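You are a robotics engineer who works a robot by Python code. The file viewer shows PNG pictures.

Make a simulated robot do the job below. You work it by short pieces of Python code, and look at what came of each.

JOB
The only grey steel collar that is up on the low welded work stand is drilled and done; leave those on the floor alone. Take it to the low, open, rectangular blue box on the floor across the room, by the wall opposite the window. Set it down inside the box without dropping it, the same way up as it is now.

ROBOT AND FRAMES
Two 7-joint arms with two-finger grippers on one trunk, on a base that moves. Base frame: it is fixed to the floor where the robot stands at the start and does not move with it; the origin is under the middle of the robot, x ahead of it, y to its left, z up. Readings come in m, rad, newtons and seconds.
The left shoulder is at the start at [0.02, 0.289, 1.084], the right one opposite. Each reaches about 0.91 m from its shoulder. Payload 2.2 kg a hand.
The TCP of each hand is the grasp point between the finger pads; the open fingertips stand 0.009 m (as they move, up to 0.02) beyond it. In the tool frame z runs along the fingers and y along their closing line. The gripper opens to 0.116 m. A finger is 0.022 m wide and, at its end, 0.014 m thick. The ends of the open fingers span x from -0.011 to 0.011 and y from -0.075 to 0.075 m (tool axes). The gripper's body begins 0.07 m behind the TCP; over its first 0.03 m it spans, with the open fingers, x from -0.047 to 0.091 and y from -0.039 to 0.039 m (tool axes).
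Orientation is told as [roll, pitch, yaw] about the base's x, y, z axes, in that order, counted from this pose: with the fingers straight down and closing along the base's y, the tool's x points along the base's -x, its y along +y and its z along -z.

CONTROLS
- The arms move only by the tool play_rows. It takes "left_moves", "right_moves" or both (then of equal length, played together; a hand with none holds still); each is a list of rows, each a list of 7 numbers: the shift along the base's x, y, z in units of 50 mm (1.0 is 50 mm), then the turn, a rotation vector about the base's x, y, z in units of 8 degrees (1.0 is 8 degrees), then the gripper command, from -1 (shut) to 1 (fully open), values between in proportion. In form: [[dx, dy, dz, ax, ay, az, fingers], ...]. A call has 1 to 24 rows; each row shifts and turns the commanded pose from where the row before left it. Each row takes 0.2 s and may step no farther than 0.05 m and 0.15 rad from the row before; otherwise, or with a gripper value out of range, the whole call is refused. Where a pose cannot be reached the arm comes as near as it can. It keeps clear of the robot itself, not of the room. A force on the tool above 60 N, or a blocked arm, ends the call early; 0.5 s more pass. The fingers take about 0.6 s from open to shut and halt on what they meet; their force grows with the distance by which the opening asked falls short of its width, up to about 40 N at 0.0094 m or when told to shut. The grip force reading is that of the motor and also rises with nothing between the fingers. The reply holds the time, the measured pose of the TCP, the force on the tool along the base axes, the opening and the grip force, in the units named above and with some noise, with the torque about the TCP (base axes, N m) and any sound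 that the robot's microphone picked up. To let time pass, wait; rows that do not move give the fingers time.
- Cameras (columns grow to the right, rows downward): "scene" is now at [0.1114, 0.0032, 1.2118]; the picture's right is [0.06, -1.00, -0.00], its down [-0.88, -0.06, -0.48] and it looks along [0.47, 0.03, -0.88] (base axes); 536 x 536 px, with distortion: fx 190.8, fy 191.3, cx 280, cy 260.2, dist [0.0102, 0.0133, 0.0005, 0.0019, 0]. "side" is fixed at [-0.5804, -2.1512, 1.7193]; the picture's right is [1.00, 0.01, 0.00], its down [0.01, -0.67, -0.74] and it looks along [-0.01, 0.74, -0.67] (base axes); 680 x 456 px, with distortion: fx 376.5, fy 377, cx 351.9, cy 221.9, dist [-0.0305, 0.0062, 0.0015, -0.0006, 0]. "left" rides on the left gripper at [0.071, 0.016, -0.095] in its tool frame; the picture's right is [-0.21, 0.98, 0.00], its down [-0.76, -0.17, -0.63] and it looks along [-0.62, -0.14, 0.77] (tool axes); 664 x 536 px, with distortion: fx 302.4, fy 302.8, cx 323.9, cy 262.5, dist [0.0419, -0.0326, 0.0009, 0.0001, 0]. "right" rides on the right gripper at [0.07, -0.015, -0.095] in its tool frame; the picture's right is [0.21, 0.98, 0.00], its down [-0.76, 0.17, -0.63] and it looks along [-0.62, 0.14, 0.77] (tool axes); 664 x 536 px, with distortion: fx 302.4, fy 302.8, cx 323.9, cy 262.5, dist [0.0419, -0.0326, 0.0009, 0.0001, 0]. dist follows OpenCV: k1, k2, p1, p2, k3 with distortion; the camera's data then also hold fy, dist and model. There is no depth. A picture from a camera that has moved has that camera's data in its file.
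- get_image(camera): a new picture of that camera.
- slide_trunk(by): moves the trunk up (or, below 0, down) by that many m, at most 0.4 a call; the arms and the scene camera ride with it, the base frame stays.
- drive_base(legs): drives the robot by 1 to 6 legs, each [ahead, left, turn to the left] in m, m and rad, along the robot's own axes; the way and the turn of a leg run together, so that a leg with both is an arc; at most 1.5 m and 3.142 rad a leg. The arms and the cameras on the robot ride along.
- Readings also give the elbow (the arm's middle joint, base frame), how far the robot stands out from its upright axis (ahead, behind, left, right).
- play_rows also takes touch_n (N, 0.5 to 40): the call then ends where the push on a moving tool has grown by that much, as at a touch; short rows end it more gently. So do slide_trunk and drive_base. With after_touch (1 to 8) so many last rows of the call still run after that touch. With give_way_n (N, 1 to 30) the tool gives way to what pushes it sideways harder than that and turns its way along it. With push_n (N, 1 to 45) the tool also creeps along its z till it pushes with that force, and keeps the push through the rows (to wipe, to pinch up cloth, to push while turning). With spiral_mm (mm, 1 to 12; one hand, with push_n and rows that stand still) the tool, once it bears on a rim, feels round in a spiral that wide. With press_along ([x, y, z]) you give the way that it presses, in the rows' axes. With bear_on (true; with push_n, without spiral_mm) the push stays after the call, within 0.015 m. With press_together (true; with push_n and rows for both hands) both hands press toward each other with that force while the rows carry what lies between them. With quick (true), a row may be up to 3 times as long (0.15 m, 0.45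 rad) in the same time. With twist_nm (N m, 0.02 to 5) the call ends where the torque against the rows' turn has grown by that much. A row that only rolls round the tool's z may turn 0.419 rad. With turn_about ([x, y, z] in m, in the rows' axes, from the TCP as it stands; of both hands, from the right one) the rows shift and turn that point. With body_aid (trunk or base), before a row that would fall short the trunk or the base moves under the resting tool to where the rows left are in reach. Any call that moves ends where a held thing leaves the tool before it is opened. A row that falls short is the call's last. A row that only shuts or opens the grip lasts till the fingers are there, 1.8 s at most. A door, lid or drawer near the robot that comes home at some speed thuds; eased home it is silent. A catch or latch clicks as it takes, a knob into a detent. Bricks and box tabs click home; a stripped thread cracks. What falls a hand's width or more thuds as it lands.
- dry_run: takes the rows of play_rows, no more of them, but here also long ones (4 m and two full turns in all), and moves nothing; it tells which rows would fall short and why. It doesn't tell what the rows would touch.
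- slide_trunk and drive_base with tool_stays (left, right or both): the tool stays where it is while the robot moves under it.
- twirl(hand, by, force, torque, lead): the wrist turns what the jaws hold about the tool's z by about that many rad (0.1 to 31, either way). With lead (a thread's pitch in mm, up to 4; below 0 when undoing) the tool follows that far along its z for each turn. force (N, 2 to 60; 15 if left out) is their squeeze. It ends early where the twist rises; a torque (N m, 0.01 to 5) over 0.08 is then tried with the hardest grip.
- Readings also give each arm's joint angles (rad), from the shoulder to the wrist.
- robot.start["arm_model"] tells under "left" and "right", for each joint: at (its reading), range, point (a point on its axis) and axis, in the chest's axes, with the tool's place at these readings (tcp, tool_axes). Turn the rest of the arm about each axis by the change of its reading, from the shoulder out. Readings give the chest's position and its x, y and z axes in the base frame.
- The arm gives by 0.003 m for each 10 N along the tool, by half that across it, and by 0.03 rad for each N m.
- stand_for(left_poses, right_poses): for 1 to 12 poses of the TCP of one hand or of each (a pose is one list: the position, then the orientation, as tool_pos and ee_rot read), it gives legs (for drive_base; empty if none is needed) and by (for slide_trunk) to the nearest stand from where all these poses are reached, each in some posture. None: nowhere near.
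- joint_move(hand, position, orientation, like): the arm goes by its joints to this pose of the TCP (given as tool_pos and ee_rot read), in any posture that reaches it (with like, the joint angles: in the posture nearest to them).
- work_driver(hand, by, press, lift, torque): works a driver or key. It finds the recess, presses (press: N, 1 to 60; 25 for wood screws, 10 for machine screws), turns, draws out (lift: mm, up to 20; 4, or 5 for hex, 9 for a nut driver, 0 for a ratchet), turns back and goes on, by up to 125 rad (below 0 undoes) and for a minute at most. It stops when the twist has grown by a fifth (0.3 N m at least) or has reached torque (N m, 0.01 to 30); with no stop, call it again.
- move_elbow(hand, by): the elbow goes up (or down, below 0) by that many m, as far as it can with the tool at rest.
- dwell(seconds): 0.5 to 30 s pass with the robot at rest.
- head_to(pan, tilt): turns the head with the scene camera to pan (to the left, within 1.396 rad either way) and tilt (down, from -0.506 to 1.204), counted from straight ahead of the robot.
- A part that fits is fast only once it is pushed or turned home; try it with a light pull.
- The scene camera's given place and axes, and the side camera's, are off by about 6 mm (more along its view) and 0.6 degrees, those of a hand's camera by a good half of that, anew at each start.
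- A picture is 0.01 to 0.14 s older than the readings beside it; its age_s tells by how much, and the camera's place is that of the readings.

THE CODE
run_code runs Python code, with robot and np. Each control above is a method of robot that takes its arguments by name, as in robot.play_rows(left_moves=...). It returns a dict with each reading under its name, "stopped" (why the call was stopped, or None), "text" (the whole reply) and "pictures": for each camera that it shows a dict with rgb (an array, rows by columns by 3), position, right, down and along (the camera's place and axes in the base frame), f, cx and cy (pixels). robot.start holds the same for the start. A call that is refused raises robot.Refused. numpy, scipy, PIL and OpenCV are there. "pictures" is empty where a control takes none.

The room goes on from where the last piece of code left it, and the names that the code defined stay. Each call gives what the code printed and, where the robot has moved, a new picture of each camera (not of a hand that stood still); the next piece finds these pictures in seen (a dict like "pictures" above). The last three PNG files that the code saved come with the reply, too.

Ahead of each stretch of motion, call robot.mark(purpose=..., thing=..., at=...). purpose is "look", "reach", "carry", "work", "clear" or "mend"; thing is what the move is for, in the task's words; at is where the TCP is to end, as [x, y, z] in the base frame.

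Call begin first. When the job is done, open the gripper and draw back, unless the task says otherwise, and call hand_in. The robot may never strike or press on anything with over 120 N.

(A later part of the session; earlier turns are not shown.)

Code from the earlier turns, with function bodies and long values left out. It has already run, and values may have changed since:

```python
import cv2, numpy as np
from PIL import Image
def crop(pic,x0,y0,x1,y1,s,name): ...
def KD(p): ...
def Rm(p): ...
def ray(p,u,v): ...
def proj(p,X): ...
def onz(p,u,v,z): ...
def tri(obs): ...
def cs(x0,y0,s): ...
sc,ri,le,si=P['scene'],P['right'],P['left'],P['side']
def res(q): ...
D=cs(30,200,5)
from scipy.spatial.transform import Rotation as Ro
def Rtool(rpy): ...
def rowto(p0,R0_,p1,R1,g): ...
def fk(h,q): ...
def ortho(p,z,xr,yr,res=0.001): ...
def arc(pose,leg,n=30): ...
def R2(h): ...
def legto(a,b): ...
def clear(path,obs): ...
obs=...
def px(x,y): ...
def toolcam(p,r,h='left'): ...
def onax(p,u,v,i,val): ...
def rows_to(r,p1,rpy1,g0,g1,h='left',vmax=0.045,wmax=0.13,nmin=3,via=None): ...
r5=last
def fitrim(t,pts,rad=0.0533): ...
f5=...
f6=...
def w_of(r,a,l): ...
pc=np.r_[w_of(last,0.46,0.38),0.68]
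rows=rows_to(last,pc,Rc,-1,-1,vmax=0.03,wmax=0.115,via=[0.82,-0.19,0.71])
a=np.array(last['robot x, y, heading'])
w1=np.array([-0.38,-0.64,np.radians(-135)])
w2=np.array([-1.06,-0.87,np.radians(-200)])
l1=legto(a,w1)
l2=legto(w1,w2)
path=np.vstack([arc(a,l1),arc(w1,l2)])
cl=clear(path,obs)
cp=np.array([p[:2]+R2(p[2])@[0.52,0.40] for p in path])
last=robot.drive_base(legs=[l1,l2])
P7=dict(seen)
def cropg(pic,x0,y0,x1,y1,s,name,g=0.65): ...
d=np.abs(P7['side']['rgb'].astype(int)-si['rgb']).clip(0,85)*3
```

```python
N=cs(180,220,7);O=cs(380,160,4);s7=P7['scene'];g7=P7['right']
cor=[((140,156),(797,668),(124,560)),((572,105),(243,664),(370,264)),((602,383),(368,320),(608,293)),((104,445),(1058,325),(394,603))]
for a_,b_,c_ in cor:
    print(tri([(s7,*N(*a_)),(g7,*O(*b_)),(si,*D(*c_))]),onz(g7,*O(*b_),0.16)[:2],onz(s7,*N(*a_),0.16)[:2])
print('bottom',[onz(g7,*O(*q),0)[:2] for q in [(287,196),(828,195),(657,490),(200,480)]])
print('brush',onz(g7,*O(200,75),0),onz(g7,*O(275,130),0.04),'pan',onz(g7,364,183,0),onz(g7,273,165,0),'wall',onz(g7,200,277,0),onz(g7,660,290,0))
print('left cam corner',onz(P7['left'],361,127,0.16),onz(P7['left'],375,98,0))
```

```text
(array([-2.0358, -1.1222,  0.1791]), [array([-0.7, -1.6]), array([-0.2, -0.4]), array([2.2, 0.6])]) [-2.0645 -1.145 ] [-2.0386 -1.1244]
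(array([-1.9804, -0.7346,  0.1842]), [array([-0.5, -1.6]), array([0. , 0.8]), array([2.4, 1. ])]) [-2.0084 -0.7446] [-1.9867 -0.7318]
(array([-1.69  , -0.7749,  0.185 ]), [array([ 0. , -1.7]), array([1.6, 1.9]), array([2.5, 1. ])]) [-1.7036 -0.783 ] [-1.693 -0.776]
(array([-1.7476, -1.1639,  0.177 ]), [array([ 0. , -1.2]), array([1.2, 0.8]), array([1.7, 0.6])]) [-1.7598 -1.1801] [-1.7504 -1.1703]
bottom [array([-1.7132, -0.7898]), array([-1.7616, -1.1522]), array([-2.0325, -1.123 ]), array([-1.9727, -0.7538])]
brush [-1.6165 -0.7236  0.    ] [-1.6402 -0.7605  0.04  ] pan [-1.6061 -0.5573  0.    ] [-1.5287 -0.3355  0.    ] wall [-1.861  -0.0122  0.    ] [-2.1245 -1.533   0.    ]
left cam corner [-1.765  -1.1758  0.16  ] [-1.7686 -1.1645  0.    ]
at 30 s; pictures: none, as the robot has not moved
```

```python
bc=np.array([-1.872,-0.955]);nv=np.array([0.990,-0.139]);sv=np.array([0.139,0.990])
def ns(X): X=np.array(X);return np.r_[(X[:2]-bc)@nv,(X[:2]-bc)@sv,X[2:]]
robot.mark(purpose='carry',thing='grey steel collar into the blue box',at=[-1.853,-0.975,0.082])
hd=last['robot x, y, heading'][2]
rows=rows_to(last,np.r_[w_of(last,0.39,0.40),0.45],Rtool([np.radians(-19),0,hd+np.radians(118)]),-1,-1,vmax=0.035)
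t=robot.dry_run(left_moves=rows)['text'];print(t);assert 'every row' in t
last=robot.play_rows(left_moves=rows);print(last['stopped'],last['left_tool_pos'],last['left_width'])
assert last['stopped'] is None
w3=np.r_[bc+0.555*nv+0.16*sv,np.radians(145)]
l3=legto(np.array(last['robot x, y, heading']),w3);print(l3)
last=robot.drive_base(legs=[l3]);print(last['text']);print(ns(last['left_tool_pos']))
assert last['stopped'] is None
last=robot.slide_trunk(by=-0.13);print(last['text']);print(ns(last['left_tool_pos']))
```

```text
every row is in reach
None [-1.5648, -1.1152, 0.4501] 0.0061
[0.21420848222796077, 0.10909927678310072, -0.2582725846082221]
clock: 34.7
left_tool_pos: [-1.8515, -0.9747, 0.4494]
left_ee_rot: [-0.329, 0.0, -1.695]
left_wrist_force: [0.7, 0.4, -5.4]
left_wrist_torque: [-0.03, -0.35, -0.03]
left_width: 0.0061
left_grasp_force: 39.6
left_joint angles: [1.627, 0.195, -0.047, 1.857, 0.11, 0.557, 1.761]
left_elbow: [-1.8193, -0.9517, 0.9804]
right_tool_pos: [-1.4632, -0.4304, 0.6438]
right_ee_rot: [0.0, 0.001, 2.532]
right_wrist_force: [-0.4, -0.9, 1.1]
right_wrist_torque: [0.01, -0.01, 0.0]
right_width: 0.1147
right_grasp_force: 0.0
right_joint angles: [2.211, -0.038, 0.021, 2.149, 0.148, -0.061, -0.105]
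right_elbow: [-1.4154, -0.4636, 1.1873]
trunk travel left (down, up): [-0.138, 0.352]
robot x, y, heading: [-1.3012, -0.8742, 2.533]
stands out: [0.451, 0.299, 0.432, 0.348]
chest position: [-1.3071, -0.8725, 0.9935]
chest axes: [[-0.8198, 0.5726, -0.0046], [-0.5726, -0.8199, -0.0013], [-0.0046, 0.0016, 1.0]]
head pan, tilt: [0.063, 1.0]
[ 0.023  -0.0167  0.4494]
clock: 36.9
left_tool_pos: [-1.8501, -0.9744, 0.3206]
left_ee_rot: [-0.329, 0.0, -1.695]
left_wrist_force: [0.3, 0.6, -5.9]
left_wrist_torque: [-0.05, -0.3, -0.01]
left_width: 0.0061
left_grasp_force: 39.8
left_joint angles: [1.627, 0.195, -0.047, 1.857, 0.112, 0.557, 1.761]
left_elbow: [-1.8157, -0.9569, 0.8523]
right_tool_pos: [-1.4634, -0.43, 0.5146]
right_ee_rot: [0.0, 0.001, 2.532]
right_wrist_force: [0.2, -0.7, 0.3]
right_wrist_torque: [0.03, -0.01, -0.04]
right_width: 0.1147
right_grasp_force: 0.0
right_joint angles: [2.213, -0.04, 0.019, 2.147, 0.162, -0.063, -0.119]
right_elbow: [-1.4169, -0.4587, 1.0568]
trunk travel left (down, up): [-0.008, 0.482]
robot x, y, heading: [-1.3011, -0.874, 2.533]
stands out: [0.451, 0.299, 0.432, 0.348]
chest position: [-1.3067, -0.8735, 0.8641]
chest axes: [[-0.8199, 0.5725, -0.0048], [-0.5725, -0.8199, -0.0013], [-0.0047, 0.0016, 1.0]]
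head pan, tilt: [0.063, 1.0]
[ 0.0244 -0.0162  0.3206]
at 37 s; pictures: scene, right, left, side
```

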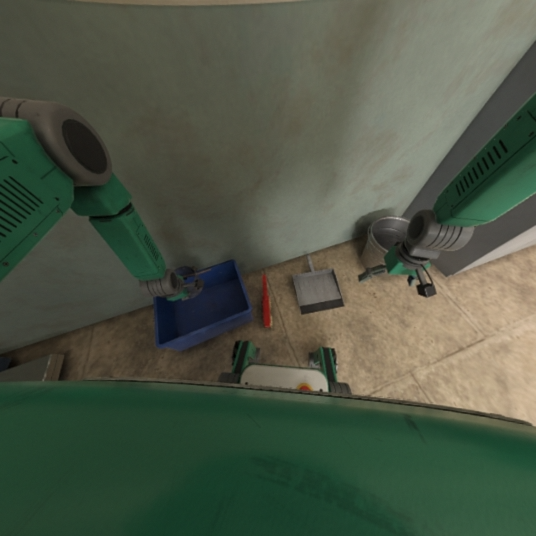

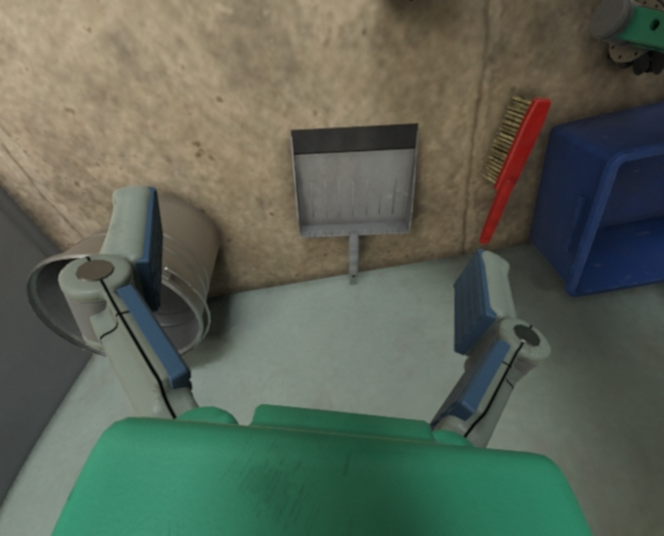

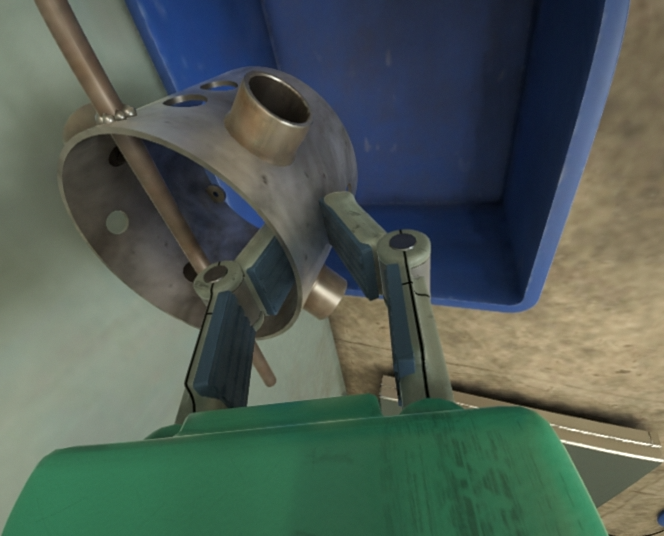

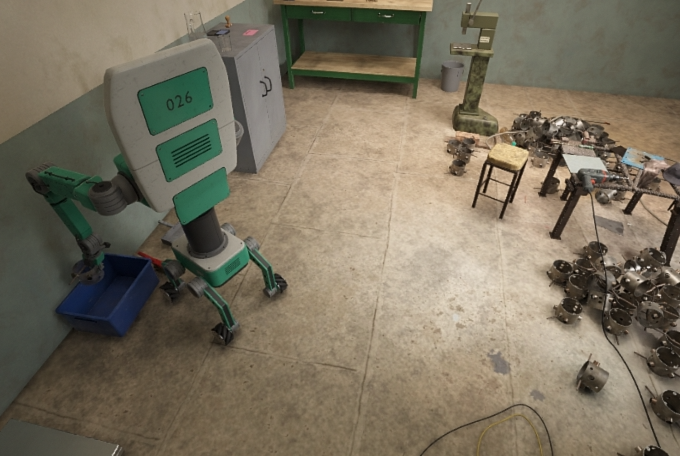

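```python
P8=dict(seen);r8=last;L8=P8['left']
print('corner',tri([(L8,535,312),(P7['left'],361,127),(g7,*O(1058,325))]))
for z in (0.16,0.175):
    print(z,'near rim in',[ns(onz(L8,*q,z))[:2] for q in [(604,10),(570,150),(526,295)]],'far rim in',[ns(onz(L8,*q,z))[:2] for q in [(140,5),(172,85)]])
print('bottom',[ns(onz(L8,*q,0.005))[:2] for q in [(262,5),(274,60),(536,10),(503,203),(380,205)]])
R8=Rtool(r8['left_ee_rot']);p8=np.array(r8['left_tool_pos'])
print('collar rim',ns(p8+R8@f6[0]),'axis',R8@f6[1],'axis vs standing',R8@(Ro.align_vectors([f6[1]],[f5[1]])[0].apply(Rtool(r5['left_ee_rot']).T@[0,0,1.])))
for q in ([0,0.039,-0.07],[0.091,0.039,-0.1],[0,0.045,-0.12],[0,0.045,-0.15]):print('hand',ns(p8+R8@q)-[0,0,0.24])
print(robot.dry_run(left_moves=[[0,0,-2.4,0,0,0,-1],[0,0,-2.4,0,0,0,-1],[0,0,-0.3,0,0,0,-1]])['text'])
cropg(P8['scene'],130,230,290,380,6,'a.png');cropg(P8['side'],40,210,200,350,6,'b.png')
```

```text
corner (array([-1.7556, -1.1724,  0.1718]), [array([-3.6, -3.3]), array([ 2.7, -0.8]), array([1.5, 1.9])])
0.16 near rim in [array([0.14 , 0.027]), array([ 0.1411, -0.0511]), array([ 0.1414, -0.1932])] far rim in [array([-0.1618,  0.0858]), array([-0.1655,  0.0304])]
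0.175 near rim in [array([0.1356, 0.0287]), array([ 0.1366, -0.0447]), array([ 0.1369, -0.1781])] far rim in [array([-0.1477,  0.0838]), array([-0.1513,  0.0318])]
bottom [array([-0.1398,  0.0717]), array([-0.1424,  0.0196]), array([0.1307, 0.0169]), array([ 0.1324, -0.1834]), array([-0.0285, -0.1841])]
collar rim [-0.0348 -0.0126  0.3365] axis [0.0224 0.0237 0.9995] axis vs standing [ 0.0006 -0.0119  0.9999]
hand [ 0.0839 -0.0153  0.1342]
hand [0.0922 0.0759 0.1626]
hand [ 0.1057 -0.0149  0.1796]
hand [ 0.1154 -0.0148  0.208 ]
every row is in reach
at 37 s; pictures: scene, side, a.png, b.png
```

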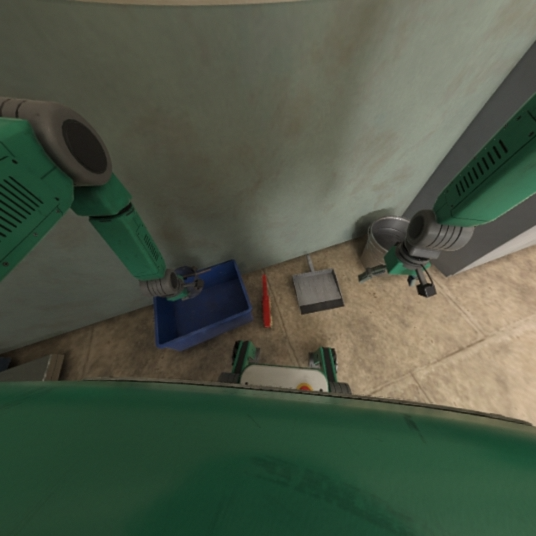

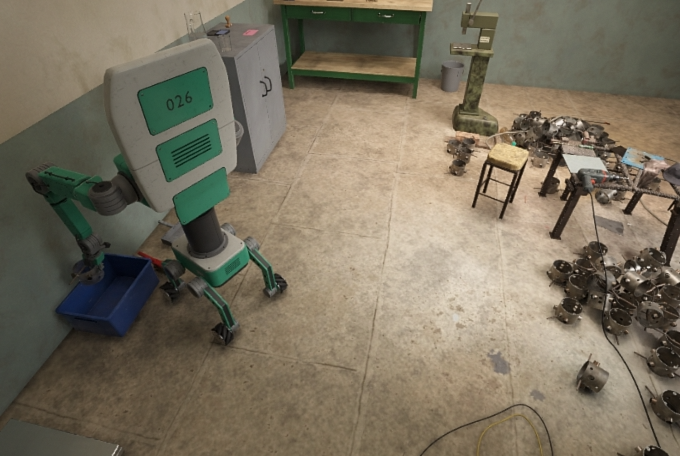

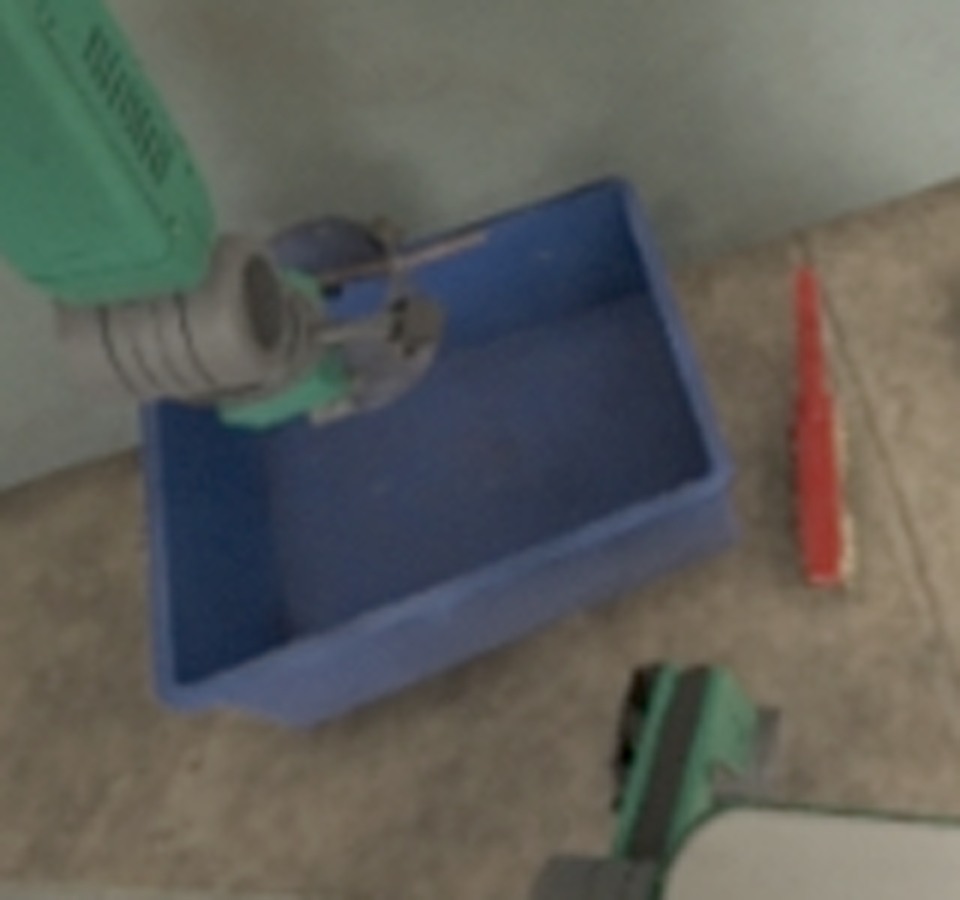

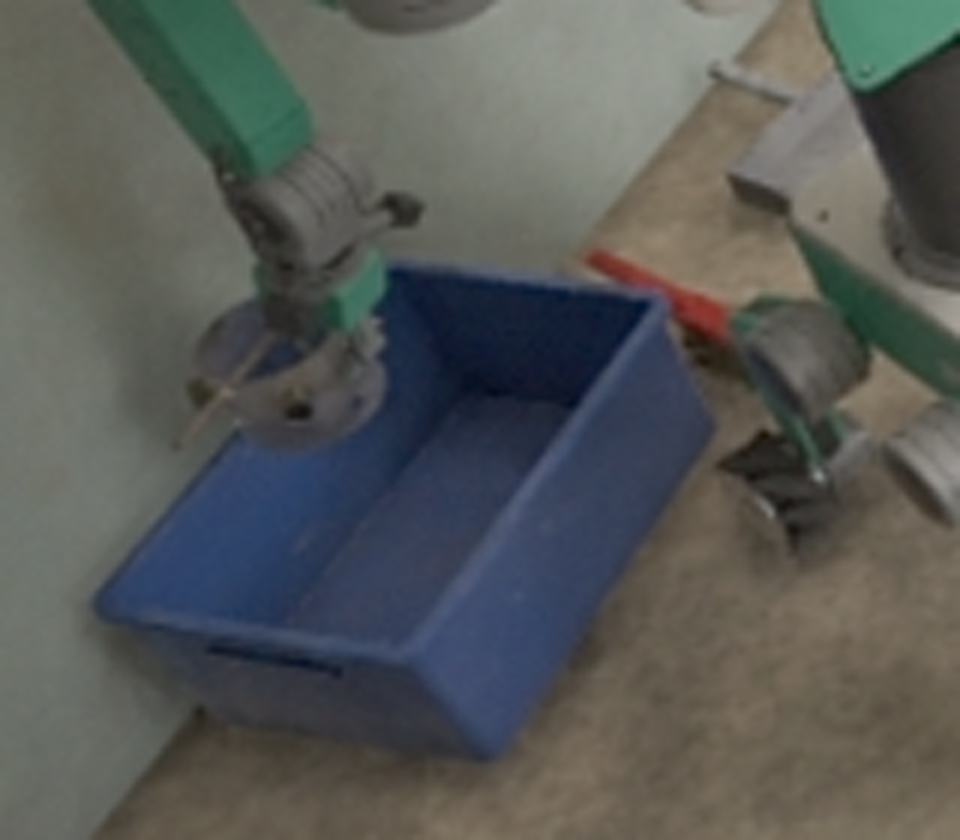

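```python
pt=np.r_[p8[:2]-0.007*nv,0.108]
robot.mark(purpose='carry',thing='grey steel collar into the blue box',at=[float(pt[0]),float(pt[1]),0.078])
rows=rows_to(last,pt,R8,-1,-1,vmax=0.028)
last=robot.play_rows(left_moves=rows);print(last['stopped'],last['left_tool_pos'],last['left_wrist_force'],last['left_elbow'])
assert last['stopped'] is None and last['left_wrist_force'][2]<-3
last=robot.play_rows(left_moves=[[0,0,-0.05,0,0,0,-1]]*17,touch_n=4);print(last['text'])
```

```text
None [-1.8583, -0.9754, 0.1081] [0.1, -0.1, -6.1] [-1.7478, -0.9816, 0.6432]
clock: 43.2
left_tool_pos: [-1.8579, -0.9752, 0.0793]
left_ee_rot: [-0.329, 0.0, -1.695]
left_wrist_force: [-0.1, 0.2, -4.3]
left_wrist_torque: [-0.02, -0.28, -0.03]
left_width: 0.0061
left_grasp_force: 39.7
left_joint angles: [0.878, 0.134, 0.017, 0.785, 0.232, 0.222, 1.719]
left_elbow: [-1.7233, -0.9899, 0.6086]
right_tool_pos: [-1.4631, -0.4307, 0.5137]
right_ee_rot: [0.0, 0.001, 2.532]
right_wrist_force: [-0.1, -0.5, 0.2]
right_wrist_torque: [0.0, 0.01, -0.02]
right_width: 0.1147
right_grasp_force: 0.1
right_joint angles: [2.215, -0.04, 0.019, 2.147, 0.162, -0.066, -0.117]
right_elbow: [-1.4151, -0.4624, 1.0564]
left joints allow a turn about the tool's z of: [6.283, -3.665]
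trunk travel left (down, up): [-0.007, 0.483]
robot x, y, heading: [-1.3011, -0.8741, 2.533]
stands out: [0.433, 0.3, 0.436, 0.348]
chest position: [-1.3055, -0.8736, 0.8627]
chest axes: [[-0.8199, 0.5725, -0.0044], [-0.5725, -0.8199, -0.0011], [-0.0042, 0.0016, 1.0]]
head pan, tilt: [0.063, 1.0]
stopped in row 13 (left hand): the force on the tool changed by as much as was asked; the commanded pose now lies on the row's line, as far along as the tool got
at 43 s; pictures: scene, left, side
```

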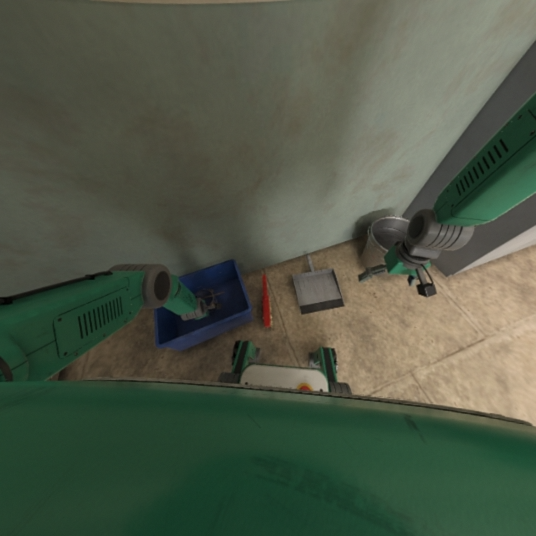

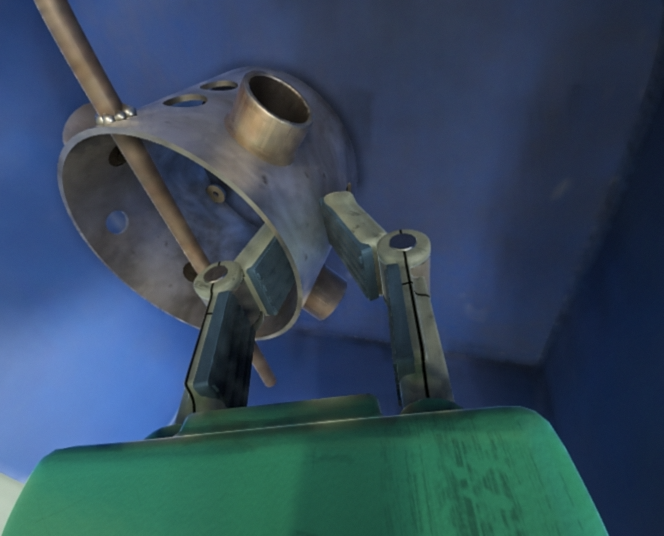

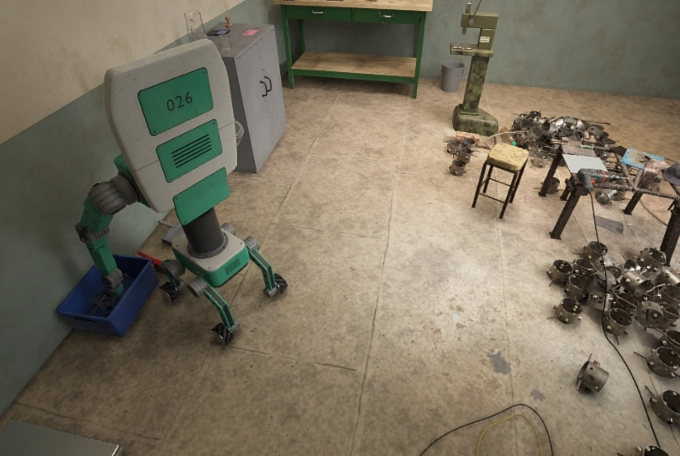

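```python
last=robot.play_rows(left_moves=[[0,0,-0.028,0,0,0,-1]]+[[0,0,0,0,0,0,-1]]*3);print(last['left_tool_pos'],last['left_wrist_force'],last.get('left_mean force'),last['left_wrist_torque'])
if last['left_mean force'][2]>-2.5:
    robot.mark(purpose='clear',thing='grey steel collar in the blue box',at=[-1.82,-0.975,0.36])
    last=robot.play_rows(left_moves=[[0,0,0,0,0,0,g] for g in (-0.8,-0.6,-0.42,-0.42)]);print(last['text'])
```

```text
[-1.8579, -0.9753, 0.0791] [1.2, 0.2, -0.9] [0.64, -0.45, -0.61] [-0.09, -0.31, -0.02]
clock: 46.7
left_tool_pos: [-1.858, -0.975, 0.0788]
left_ee_rot: [-0.334, 0.004, -1.695]
left_wrist_force: [-0.7, 0.4, 0.5]
left_mean force: [-0.04, -0.01, -0.46]
left_wrist_torque: [0.03, 0.04, 0.03]
left_width: 0.0323
left_grasp_force: 0.0
left_joint angles: [0.873, 0.14, 0.03, 0.778, 0.222, 0.222, 1.717]
left_elbow: [-1.7201, -0.9954, 0.606]
right_tool_pos: [-1.4629, -0.4306, 0.5137]
right_ee_rot: [0.0, 0.001, 2.532]
right_wrist_force: [0.4, 0.3, 0.7]
right_mean force: [0.11, 0.09, -0.04]
right_wrist_torque: [0.02, -0.01, -0.01]
right_width: 0.1147
right_grasp_force: 0.0
right_joint angles: [2.215, -0.04, 0.019, 2.147, 0.162, -0.066, -0.117]
right_elbow: [-1.4151, -0.4624, 1.0564]
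left joints allow a turn about the tool's z of: [6.283, -3.665]
trunk travel left (down, up): [-0.007, 0.483]
robot x, y, heading: [-1.3011, -0.8741, 2.533]
stands out: [0.434, 0.3, 0.436, 0.348]
chest position: [-1.3046, -0.8739, 0.8616]
chest axes: [[-0.8199, 0.5725, -0.0039], [-0.5725, -0.8199, -0.0007], [-0.0036, 0.0017, 1.0]]
head pan, tilt: [0.063, 1.0]
at 47 s; pictures: scene, left, side
```

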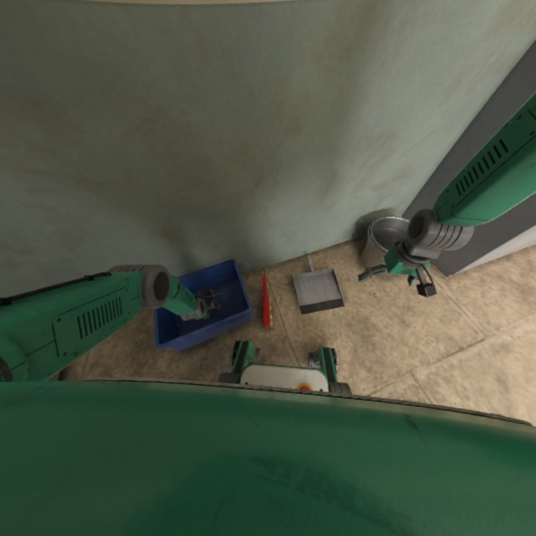

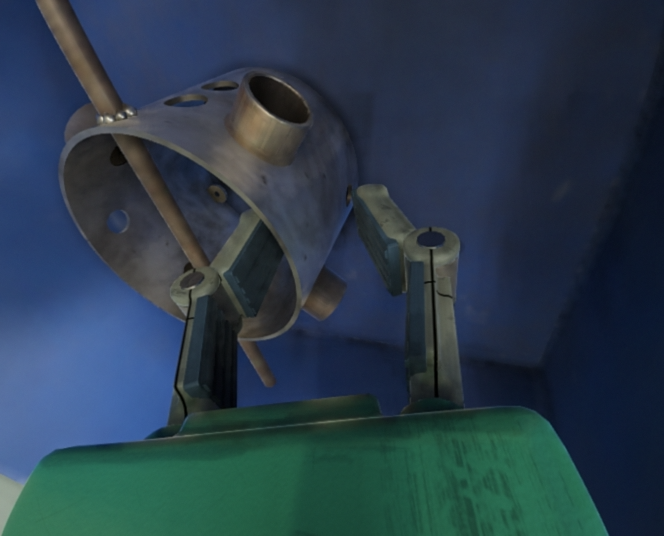

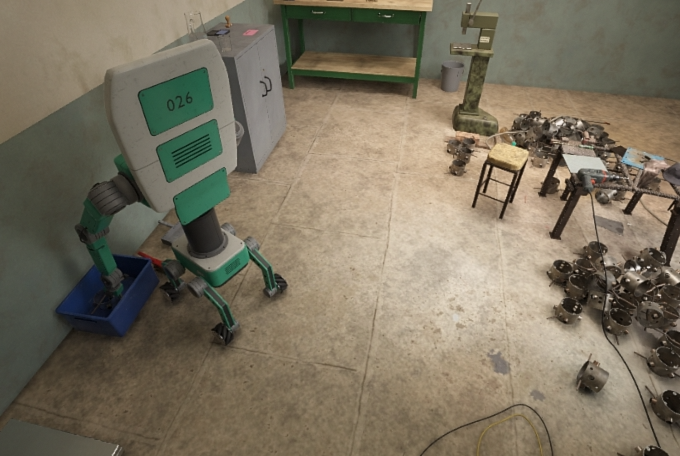

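```python
p=np.array(last['left_tool_pos']);pe=p+[0,0,0.29]
robot.mark(purpose='clear',thing='grey steel collar in the blue box',at=pe.tolist())
rows=rows_to(last,pe,last['left_ee_rot'],-0.42,-0.42,vmax=0.035)
z=p[2]
for w in rows:
    z+=0.05*w[2];w[6]=float(-0.42+1.42*np.clip((z-0.2)/0.15,0,1))
last=robot.play_rows(left_moves=rows);print(last['text'])
sF=robot.get_image(camera='scene')['pictures']['scene'];dF=robot.get_image(camera='side')['pictures']['side']
cropg(sF,130,230,290,380,6,'a.png');cropg(dF,40,210,200,350,6,'b.png')
```

```text
clock: 49.9
left_tool_pos: [-1.8575, -0.9743, 0.3669]
left_ee_rot: [-0.333, -0.005, -1.698]
left_wrist_force: [0.3, 0.4, 0.2]
left_wrist_torque: [0.0, -0.02, -0.01]
left_width: 0.1143
left_grasp_force: 0.1
left_joint angles: [1.754, 0.229, -0.052, 1.955, 0.143, 0.538, 1.686]
left_elbow: [-1.8224, -0.9658, 0.8986]
right_tool_pos: [-1.4629, -0.4306, 0.5138]
right_ee_rot: [0.0, 0.001, 2.532]
right_wrist_force: [0.2, -0.1, 0.2]
right_wrist_torque: [-0.02, -0.02, 0.01]
right_width: 0.1147
right_grasp_force: 0.0
right_joint angles: [2.204, -0.04, 0.019, 2.143, 0.162, -0.059, -0.119]
right_elbow: [-1.416, -0.4621, 1.0551]
left joints allow a turn about the tool's z of: [5.934, -2.793]
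trunk travel left (down, up): [-0.007, 0.483]
robot x, y, heading: [-1.3011, -0.8741, 2.533]
stands out: [0.469, 0.3, 0.444, 0.348]
chest position: [-1.3053, -0.8731, 0.8676]
chest axes: [[-0.8199, 0.5725, -0.0042], [-0.5725, -0.8199, -0.0008], [-0.0039, 0.0018, 1.0]]
head pan, tilt: [0.063, 1.0]
at 50 s; pictures: scene, left, side, a.png, b.png
```

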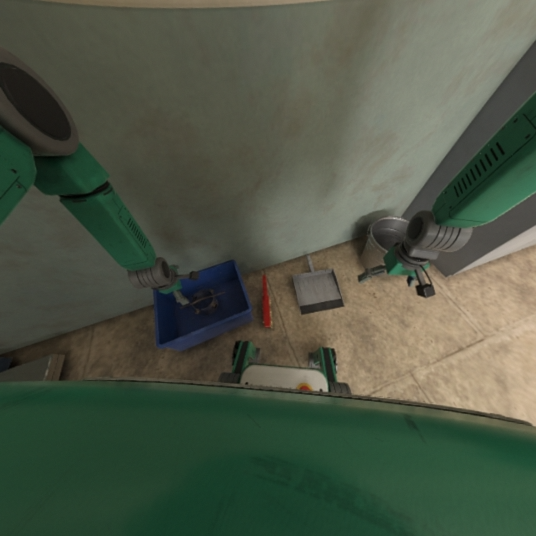

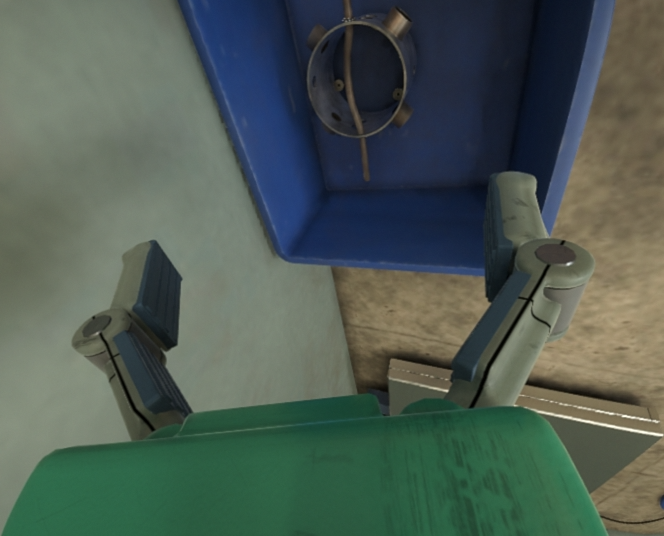

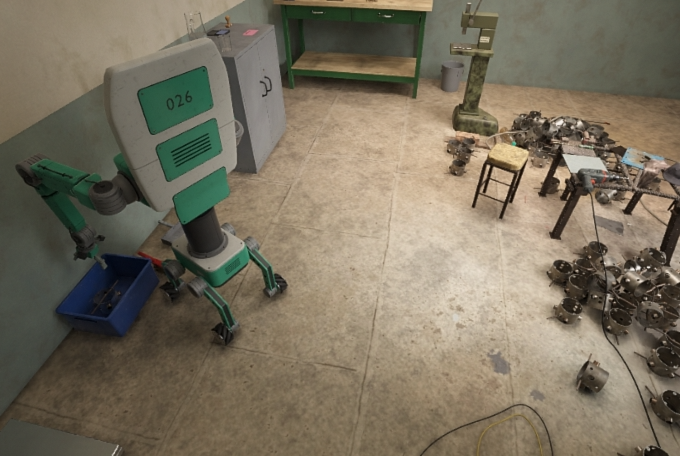

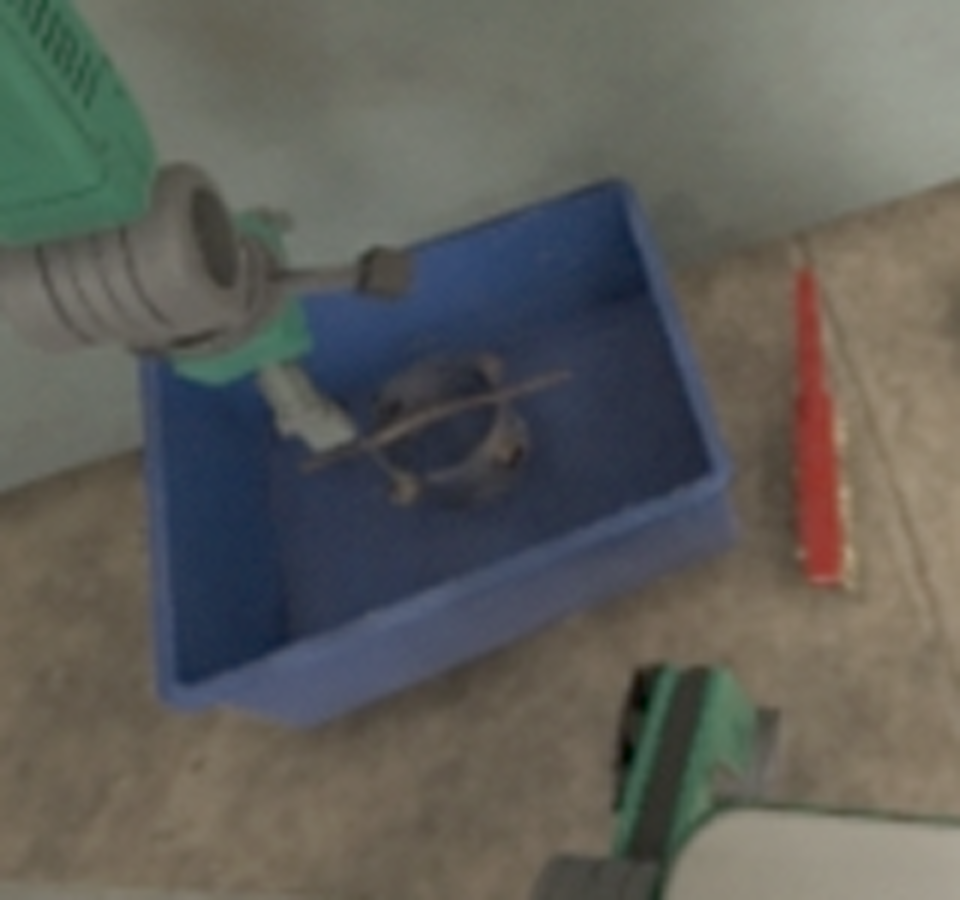

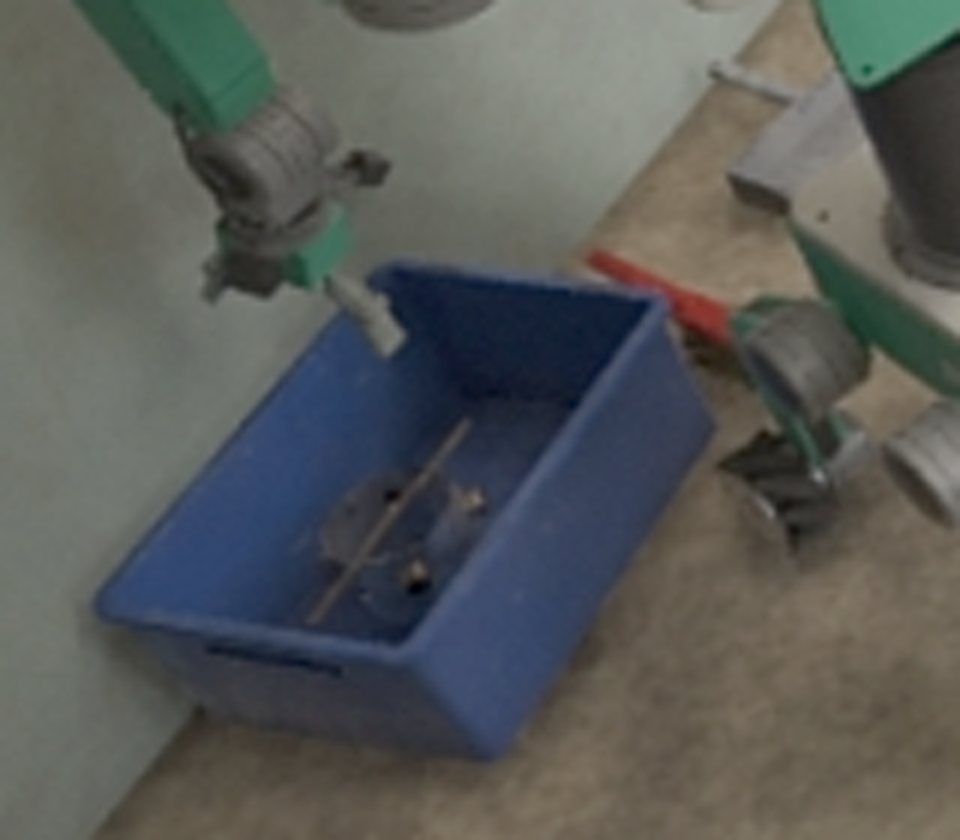

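Request:
hand_in()

```text
Handed in.
```

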